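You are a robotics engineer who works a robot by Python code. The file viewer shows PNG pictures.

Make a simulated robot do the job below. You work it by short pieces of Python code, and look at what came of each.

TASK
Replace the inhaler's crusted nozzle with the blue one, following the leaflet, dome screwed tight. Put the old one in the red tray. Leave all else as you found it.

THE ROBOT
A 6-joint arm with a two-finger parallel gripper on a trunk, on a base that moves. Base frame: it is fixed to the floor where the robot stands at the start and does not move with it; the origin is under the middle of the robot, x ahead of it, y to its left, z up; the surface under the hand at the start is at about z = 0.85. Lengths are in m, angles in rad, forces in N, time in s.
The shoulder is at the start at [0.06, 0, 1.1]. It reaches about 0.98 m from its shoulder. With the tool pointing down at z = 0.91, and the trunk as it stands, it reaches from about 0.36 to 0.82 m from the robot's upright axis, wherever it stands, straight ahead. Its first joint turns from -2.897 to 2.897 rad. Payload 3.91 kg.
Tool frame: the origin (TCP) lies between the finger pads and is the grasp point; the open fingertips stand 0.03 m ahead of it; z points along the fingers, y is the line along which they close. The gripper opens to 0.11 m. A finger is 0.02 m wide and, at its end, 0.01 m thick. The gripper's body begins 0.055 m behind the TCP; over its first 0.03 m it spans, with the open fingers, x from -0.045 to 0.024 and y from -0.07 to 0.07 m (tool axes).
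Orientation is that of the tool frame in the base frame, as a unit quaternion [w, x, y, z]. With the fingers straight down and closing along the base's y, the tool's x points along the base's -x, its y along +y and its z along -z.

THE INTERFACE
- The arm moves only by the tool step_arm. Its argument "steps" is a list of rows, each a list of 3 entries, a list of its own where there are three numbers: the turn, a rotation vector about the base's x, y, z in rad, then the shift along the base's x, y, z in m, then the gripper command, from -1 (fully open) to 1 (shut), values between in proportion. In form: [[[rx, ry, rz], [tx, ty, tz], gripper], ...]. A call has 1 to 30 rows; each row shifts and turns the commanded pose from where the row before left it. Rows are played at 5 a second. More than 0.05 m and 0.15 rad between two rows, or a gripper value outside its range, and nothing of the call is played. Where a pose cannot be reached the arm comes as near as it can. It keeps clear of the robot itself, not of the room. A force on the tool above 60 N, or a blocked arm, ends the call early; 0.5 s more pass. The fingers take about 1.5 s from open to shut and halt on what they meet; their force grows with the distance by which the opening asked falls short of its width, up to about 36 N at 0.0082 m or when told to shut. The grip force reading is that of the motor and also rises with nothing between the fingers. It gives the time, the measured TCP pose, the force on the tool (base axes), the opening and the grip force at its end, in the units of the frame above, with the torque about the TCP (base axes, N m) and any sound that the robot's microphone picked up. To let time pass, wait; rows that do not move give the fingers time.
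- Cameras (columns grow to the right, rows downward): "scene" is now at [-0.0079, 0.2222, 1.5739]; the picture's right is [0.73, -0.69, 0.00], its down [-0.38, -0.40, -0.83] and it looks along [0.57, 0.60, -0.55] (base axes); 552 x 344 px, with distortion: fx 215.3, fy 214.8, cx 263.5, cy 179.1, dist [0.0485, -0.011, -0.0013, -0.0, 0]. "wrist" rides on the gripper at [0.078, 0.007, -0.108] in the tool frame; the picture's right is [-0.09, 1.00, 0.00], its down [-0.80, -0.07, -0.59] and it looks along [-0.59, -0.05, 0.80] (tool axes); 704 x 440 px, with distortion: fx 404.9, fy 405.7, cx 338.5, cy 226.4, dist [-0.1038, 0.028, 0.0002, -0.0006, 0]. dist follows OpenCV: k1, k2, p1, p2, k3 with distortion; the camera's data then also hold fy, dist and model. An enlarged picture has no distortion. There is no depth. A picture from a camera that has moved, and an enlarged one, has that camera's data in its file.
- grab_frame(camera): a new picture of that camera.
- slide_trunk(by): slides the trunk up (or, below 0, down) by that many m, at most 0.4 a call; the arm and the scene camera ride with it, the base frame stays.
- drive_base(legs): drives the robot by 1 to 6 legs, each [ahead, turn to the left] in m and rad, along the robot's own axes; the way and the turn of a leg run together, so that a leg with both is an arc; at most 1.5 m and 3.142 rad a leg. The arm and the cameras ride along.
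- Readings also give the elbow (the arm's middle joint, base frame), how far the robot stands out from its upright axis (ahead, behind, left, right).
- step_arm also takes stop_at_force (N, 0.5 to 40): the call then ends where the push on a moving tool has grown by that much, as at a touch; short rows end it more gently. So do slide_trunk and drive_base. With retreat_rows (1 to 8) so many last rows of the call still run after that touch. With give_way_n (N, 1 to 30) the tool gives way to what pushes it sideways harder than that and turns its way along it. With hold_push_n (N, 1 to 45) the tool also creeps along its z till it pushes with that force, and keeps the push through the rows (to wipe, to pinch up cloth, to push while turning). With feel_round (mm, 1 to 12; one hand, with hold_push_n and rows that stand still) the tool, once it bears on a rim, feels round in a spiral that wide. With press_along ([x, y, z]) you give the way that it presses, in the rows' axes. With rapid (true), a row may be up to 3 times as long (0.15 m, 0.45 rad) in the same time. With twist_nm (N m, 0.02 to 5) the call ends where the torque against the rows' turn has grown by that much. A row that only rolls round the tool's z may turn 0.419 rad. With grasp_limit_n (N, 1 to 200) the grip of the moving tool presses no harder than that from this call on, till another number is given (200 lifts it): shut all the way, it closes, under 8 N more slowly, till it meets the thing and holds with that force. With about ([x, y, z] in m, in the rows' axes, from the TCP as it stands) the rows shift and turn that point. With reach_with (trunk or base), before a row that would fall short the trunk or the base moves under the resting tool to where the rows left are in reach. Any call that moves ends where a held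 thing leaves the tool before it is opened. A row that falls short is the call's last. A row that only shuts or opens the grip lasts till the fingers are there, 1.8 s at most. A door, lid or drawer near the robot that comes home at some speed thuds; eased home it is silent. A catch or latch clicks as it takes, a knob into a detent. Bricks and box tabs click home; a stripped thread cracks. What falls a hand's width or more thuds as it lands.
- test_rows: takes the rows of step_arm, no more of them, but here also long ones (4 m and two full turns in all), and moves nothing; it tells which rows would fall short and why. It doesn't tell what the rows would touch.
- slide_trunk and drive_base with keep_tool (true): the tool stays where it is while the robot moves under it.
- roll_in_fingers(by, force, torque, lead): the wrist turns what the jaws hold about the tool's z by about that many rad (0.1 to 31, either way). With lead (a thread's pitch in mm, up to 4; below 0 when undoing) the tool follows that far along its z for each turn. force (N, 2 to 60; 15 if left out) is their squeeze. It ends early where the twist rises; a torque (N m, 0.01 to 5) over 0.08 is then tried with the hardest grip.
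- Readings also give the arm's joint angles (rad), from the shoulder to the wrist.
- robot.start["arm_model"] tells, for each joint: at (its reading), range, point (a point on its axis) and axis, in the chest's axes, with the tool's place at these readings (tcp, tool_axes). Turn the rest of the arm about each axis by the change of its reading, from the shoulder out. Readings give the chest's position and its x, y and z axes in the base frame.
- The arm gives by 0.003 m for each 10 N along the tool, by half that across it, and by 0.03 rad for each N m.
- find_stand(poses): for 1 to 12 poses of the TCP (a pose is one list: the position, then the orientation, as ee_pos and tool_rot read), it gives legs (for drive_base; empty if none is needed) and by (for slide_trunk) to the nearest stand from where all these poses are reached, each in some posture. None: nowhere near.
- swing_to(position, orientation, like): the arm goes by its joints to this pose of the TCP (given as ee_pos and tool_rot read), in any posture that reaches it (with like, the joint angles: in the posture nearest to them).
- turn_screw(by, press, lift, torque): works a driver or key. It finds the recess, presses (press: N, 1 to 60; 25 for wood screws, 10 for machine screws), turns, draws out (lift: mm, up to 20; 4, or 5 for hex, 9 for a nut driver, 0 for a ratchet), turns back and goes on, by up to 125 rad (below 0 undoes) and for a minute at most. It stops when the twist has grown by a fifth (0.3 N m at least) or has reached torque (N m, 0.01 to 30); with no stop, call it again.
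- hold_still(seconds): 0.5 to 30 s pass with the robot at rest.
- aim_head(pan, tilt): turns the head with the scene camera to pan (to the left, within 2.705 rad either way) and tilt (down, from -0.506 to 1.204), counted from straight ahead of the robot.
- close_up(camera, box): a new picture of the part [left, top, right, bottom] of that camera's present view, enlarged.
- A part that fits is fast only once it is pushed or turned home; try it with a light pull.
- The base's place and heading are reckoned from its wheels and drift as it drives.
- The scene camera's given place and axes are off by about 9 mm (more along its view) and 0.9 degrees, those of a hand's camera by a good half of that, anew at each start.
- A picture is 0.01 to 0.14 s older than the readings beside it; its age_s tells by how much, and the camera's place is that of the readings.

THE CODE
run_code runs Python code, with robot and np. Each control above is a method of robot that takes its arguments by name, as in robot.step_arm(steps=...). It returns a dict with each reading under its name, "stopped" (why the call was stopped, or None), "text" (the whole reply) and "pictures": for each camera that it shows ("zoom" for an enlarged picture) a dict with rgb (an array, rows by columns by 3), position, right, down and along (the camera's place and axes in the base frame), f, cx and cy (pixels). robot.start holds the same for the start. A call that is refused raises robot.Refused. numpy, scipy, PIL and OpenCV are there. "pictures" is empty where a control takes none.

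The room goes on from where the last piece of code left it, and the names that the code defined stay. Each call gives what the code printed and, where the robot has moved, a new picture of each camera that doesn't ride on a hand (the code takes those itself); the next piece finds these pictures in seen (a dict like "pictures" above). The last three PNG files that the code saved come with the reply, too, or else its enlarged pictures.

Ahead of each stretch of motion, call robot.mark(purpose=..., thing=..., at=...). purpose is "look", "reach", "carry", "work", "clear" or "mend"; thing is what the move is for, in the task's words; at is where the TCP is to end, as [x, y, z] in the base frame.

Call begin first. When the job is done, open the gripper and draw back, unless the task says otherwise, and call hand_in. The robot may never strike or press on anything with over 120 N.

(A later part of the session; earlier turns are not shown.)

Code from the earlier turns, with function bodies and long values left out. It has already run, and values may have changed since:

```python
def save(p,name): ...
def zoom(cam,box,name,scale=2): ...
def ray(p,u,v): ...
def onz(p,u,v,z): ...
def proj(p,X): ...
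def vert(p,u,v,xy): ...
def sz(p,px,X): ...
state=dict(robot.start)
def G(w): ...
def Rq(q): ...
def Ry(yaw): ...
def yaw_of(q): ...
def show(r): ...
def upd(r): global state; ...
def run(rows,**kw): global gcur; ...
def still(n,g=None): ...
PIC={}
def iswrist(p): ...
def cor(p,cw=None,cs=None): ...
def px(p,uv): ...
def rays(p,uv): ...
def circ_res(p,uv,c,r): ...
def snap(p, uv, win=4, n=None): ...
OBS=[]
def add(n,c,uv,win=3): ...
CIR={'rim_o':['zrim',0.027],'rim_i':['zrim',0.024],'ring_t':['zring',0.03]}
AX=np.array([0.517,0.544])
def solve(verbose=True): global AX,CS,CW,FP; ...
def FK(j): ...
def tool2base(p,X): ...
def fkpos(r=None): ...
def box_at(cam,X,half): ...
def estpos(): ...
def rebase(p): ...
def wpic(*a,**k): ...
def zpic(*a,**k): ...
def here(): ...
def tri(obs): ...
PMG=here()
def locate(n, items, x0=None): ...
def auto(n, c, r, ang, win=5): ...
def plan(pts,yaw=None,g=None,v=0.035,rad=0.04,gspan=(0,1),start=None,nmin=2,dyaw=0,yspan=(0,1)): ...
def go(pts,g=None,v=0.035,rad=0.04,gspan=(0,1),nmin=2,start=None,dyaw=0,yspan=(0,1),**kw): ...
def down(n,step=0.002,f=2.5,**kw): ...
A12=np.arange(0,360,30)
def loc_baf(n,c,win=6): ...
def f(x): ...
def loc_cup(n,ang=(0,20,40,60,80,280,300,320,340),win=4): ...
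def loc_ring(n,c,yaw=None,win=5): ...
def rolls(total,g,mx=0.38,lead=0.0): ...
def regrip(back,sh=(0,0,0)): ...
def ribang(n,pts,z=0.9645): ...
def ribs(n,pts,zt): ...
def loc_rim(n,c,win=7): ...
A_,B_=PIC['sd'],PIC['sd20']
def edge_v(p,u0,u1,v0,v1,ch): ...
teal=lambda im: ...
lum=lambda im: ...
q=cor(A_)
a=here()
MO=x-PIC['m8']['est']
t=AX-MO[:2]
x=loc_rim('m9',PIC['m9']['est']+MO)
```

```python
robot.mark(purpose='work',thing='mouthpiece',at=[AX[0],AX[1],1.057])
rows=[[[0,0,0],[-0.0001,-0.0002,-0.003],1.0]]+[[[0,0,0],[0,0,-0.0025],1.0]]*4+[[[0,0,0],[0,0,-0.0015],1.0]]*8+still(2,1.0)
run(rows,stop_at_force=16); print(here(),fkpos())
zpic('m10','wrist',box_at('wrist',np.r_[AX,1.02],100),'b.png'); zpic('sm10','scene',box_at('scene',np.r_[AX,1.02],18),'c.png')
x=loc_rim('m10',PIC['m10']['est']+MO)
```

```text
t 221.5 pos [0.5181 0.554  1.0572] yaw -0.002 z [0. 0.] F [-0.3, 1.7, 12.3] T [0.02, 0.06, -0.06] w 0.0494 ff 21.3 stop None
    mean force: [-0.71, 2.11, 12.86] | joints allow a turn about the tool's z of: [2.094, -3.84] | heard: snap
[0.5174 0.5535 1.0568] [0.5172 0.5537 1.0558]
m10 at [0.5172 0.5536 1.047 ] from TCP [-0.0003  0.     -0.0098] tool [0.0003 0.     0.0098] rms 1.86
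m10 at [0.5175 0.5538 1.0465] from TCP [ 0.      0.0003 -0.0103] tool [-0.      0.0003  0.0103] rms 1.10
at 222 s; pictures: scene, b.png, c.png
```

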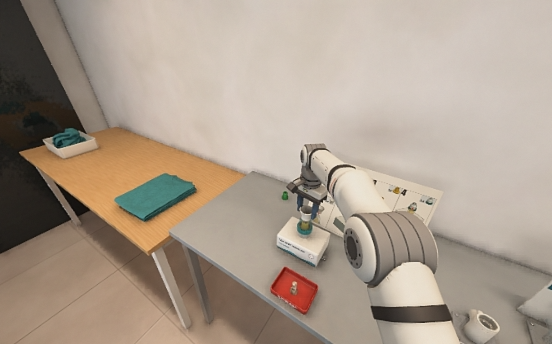

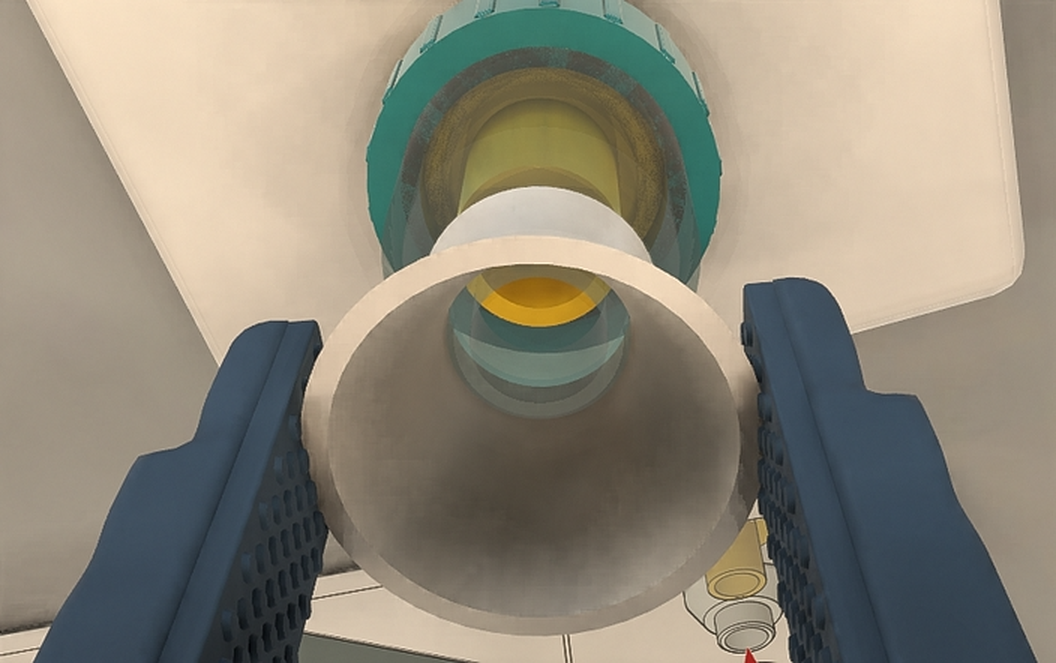

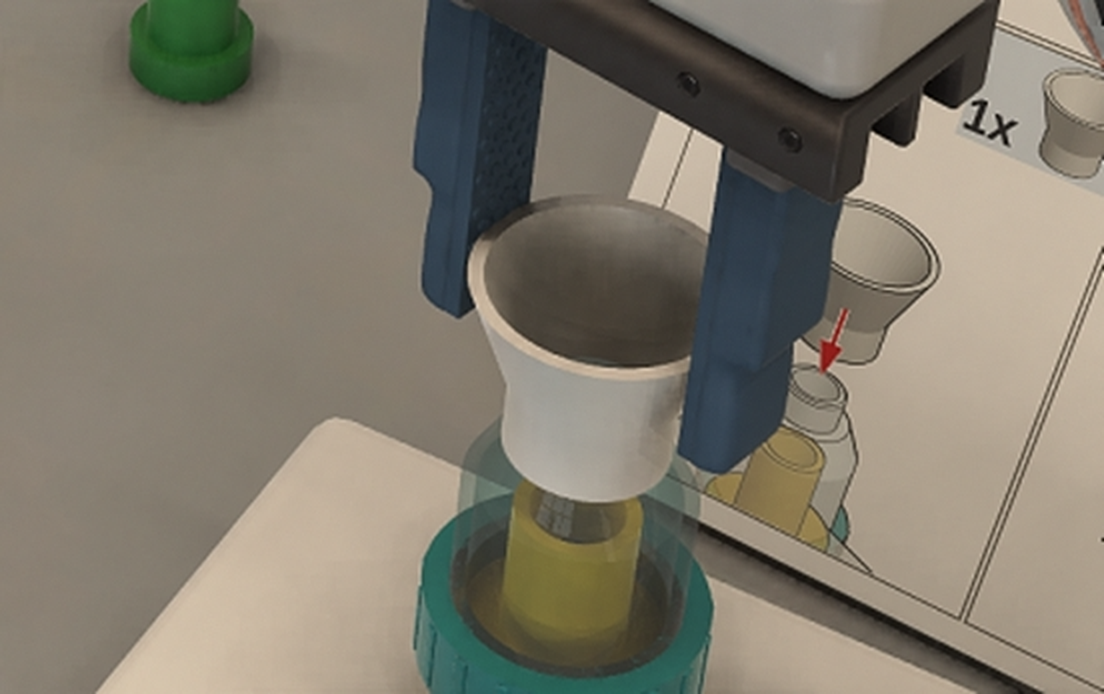

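```python
run([[[0,0,0],[0,0,0.003],1.0],[[0,0,0],[0,0,0.0025],1.0],[[0,0,0],[0,0,0.0015],1.0]]+still(3,1.0)); print(here(),fkpos())
```

```text
t 222.8 pos [0.5182 0.5539 1.0572] yaw -0.002 z [-0.002  0.   ] F [-1.7, 6.0, 1.8] T [0.13, -0.03, -0.06] w 0.0494 ff 22.2 stop None
    mean force: [-1.26, 5.44, 0.87] | joints allow a turn about the tool's z of: [2.094, -3.84]
[0.517  0.553  1.0576] [0.5163 0.5525 1.0576]
at 223 s; pictures: scene
```

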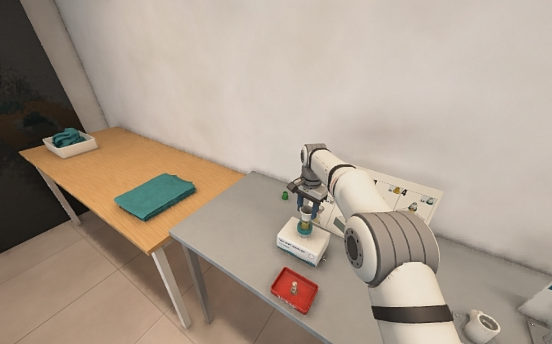

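```python
run([[[0,0,0],[-0.0002,0.0008,0.0015],1.0]]+still(3,1.0)); print(here(),fkpos())
```

```text
t 223.7 pos [0.5181 0.554  1.0572] yaw -0.002 z [-0.002 -0.002] F [-0.2, 2.7, 0.2] T [0.08, -0.06, -0.07] w 0.0494 ff 21.9 stop None
    mean force: [0.1, 3.38, -0.81] | joints allow a turn about the tool's z of: [2.094, -3.84]
[0.5173 0.553  1.058 ] [0.5169 0.5527 1.0583]
at 224 s; pictures: scene
```

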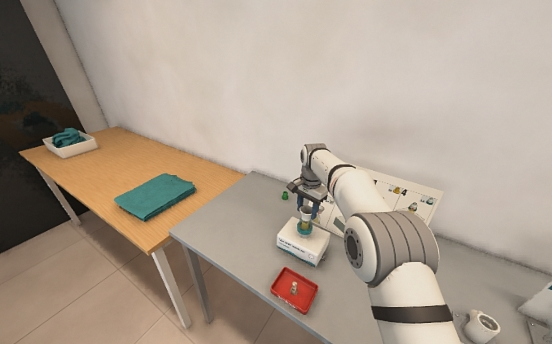

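```python
a=here()
robot.mark(purpose='clear',thing='mouthpiece',at=[0.47,0.36,1.17])
run(still(1,G(0.075)))
go([[a[0],a[1],1.15],[0.47,0.36,1.17]],g=-1.0,gspan=(0.2,0.9),v=0.04,rad=0.04,grasp_limit_n=200)
p=zpic('fin','scene',[285,198,325,245],'a.png'); zpic('fin2','scene',[255,180,375,335],'b.png'); wpic('finw','c.png')
x=locate('fin',[(auto('fin',np.r_[AX,1.0465],CIR['rim_o'][1],A12,3),0,CIR['rim_o'][1])],np.r_[AX,1.0465])
print(np.abs(snap(p,[(472,165),(490,128),(530,107),(575,103),(630,115),(672,146),(689,186),(672,222),(630,243),(585,247),(530,234),(488,202)],3)-[o for o in OBS if o[0]=='z6' and o[1]=='rim_o'][0][2]).max(0))
```

```text
t 224.7 pos [0.5168 0.5518 1.0582] yaw -0.002 z [-0.002 -0.002] F [-0.1, -0.5, 0.2] T [-0.02, 0.02, -0.01] w 0.0757 ff 0.0 stop None
    mean force: [0.13, 1.65, -0.2] | joints allow a turn about the tool's z of: [2.094, -3.84]
t 226.9 pos [0.4716 0.3608 1.1701] yaw 0.002 z [-0.004 -0.   ] F [0.8, 0.5, -0.2] T [0.03, -0.02, -0.03] w 0.1077 ff 0.0 stop None
    joints allow a turn about the tool's z of: [2.269, -3.665]
   est [0.4719 0.3617 1.1709] fk [0.4716 0.3622 1.1706]
fin at [0.5155 0.5523 1.0477] from TCP [ 0.0439  0.1906 -0.1227] tool [-0.0447  0.1905  0.1225] rms 1.46
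[0.7    0.3248]
at 227 s; pictures: scene, a.png, b.png, c.png
```

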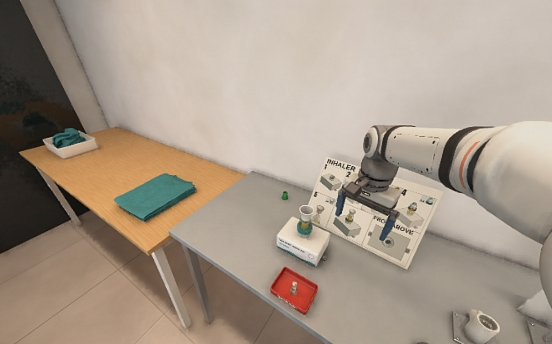

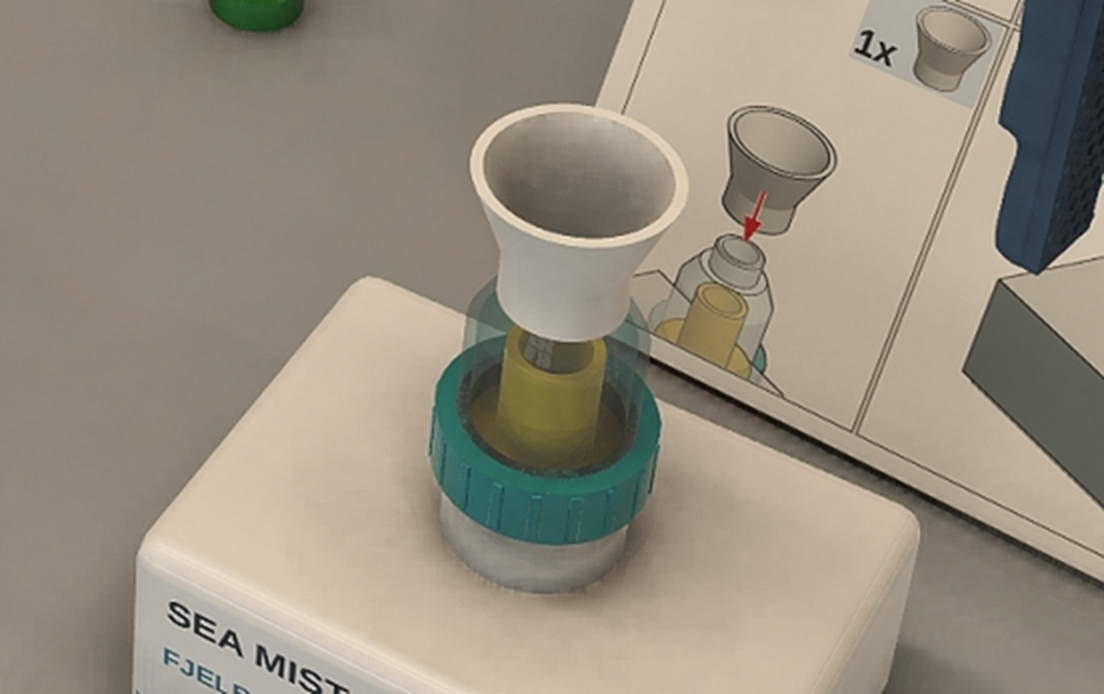

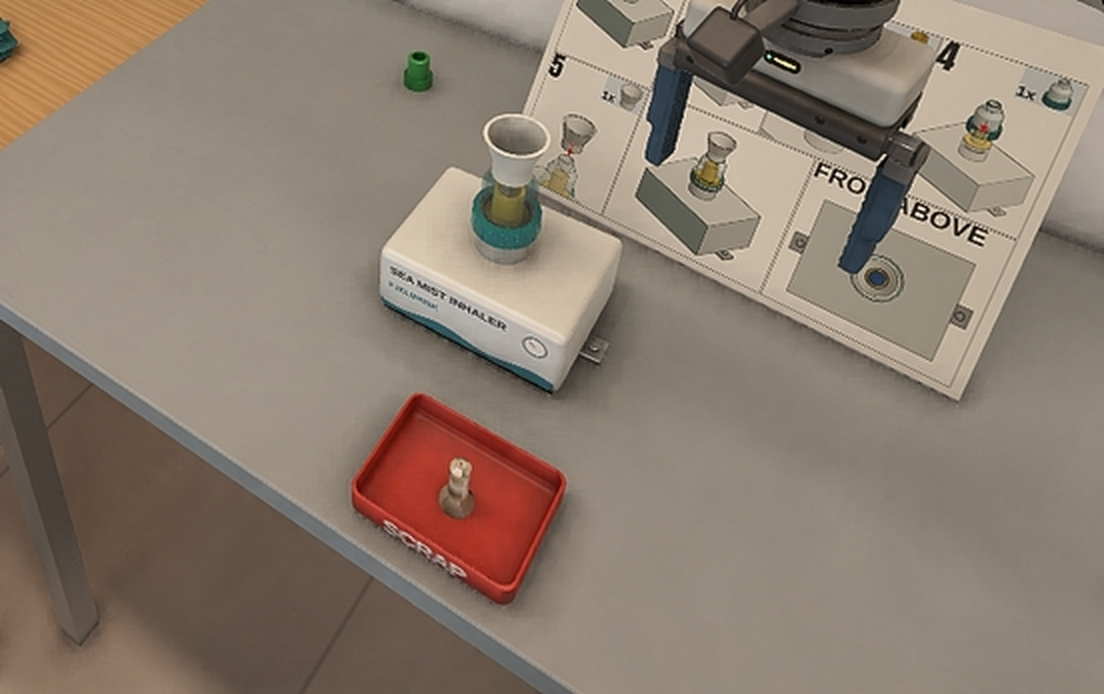

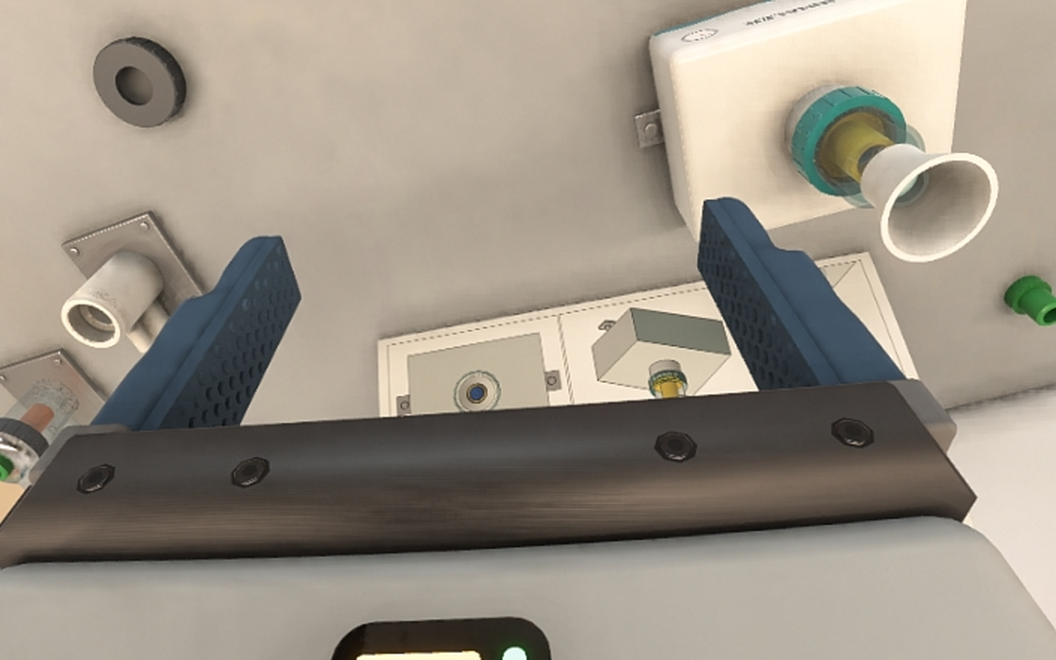

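Request:
hand_in()

```text
Handed in.
```

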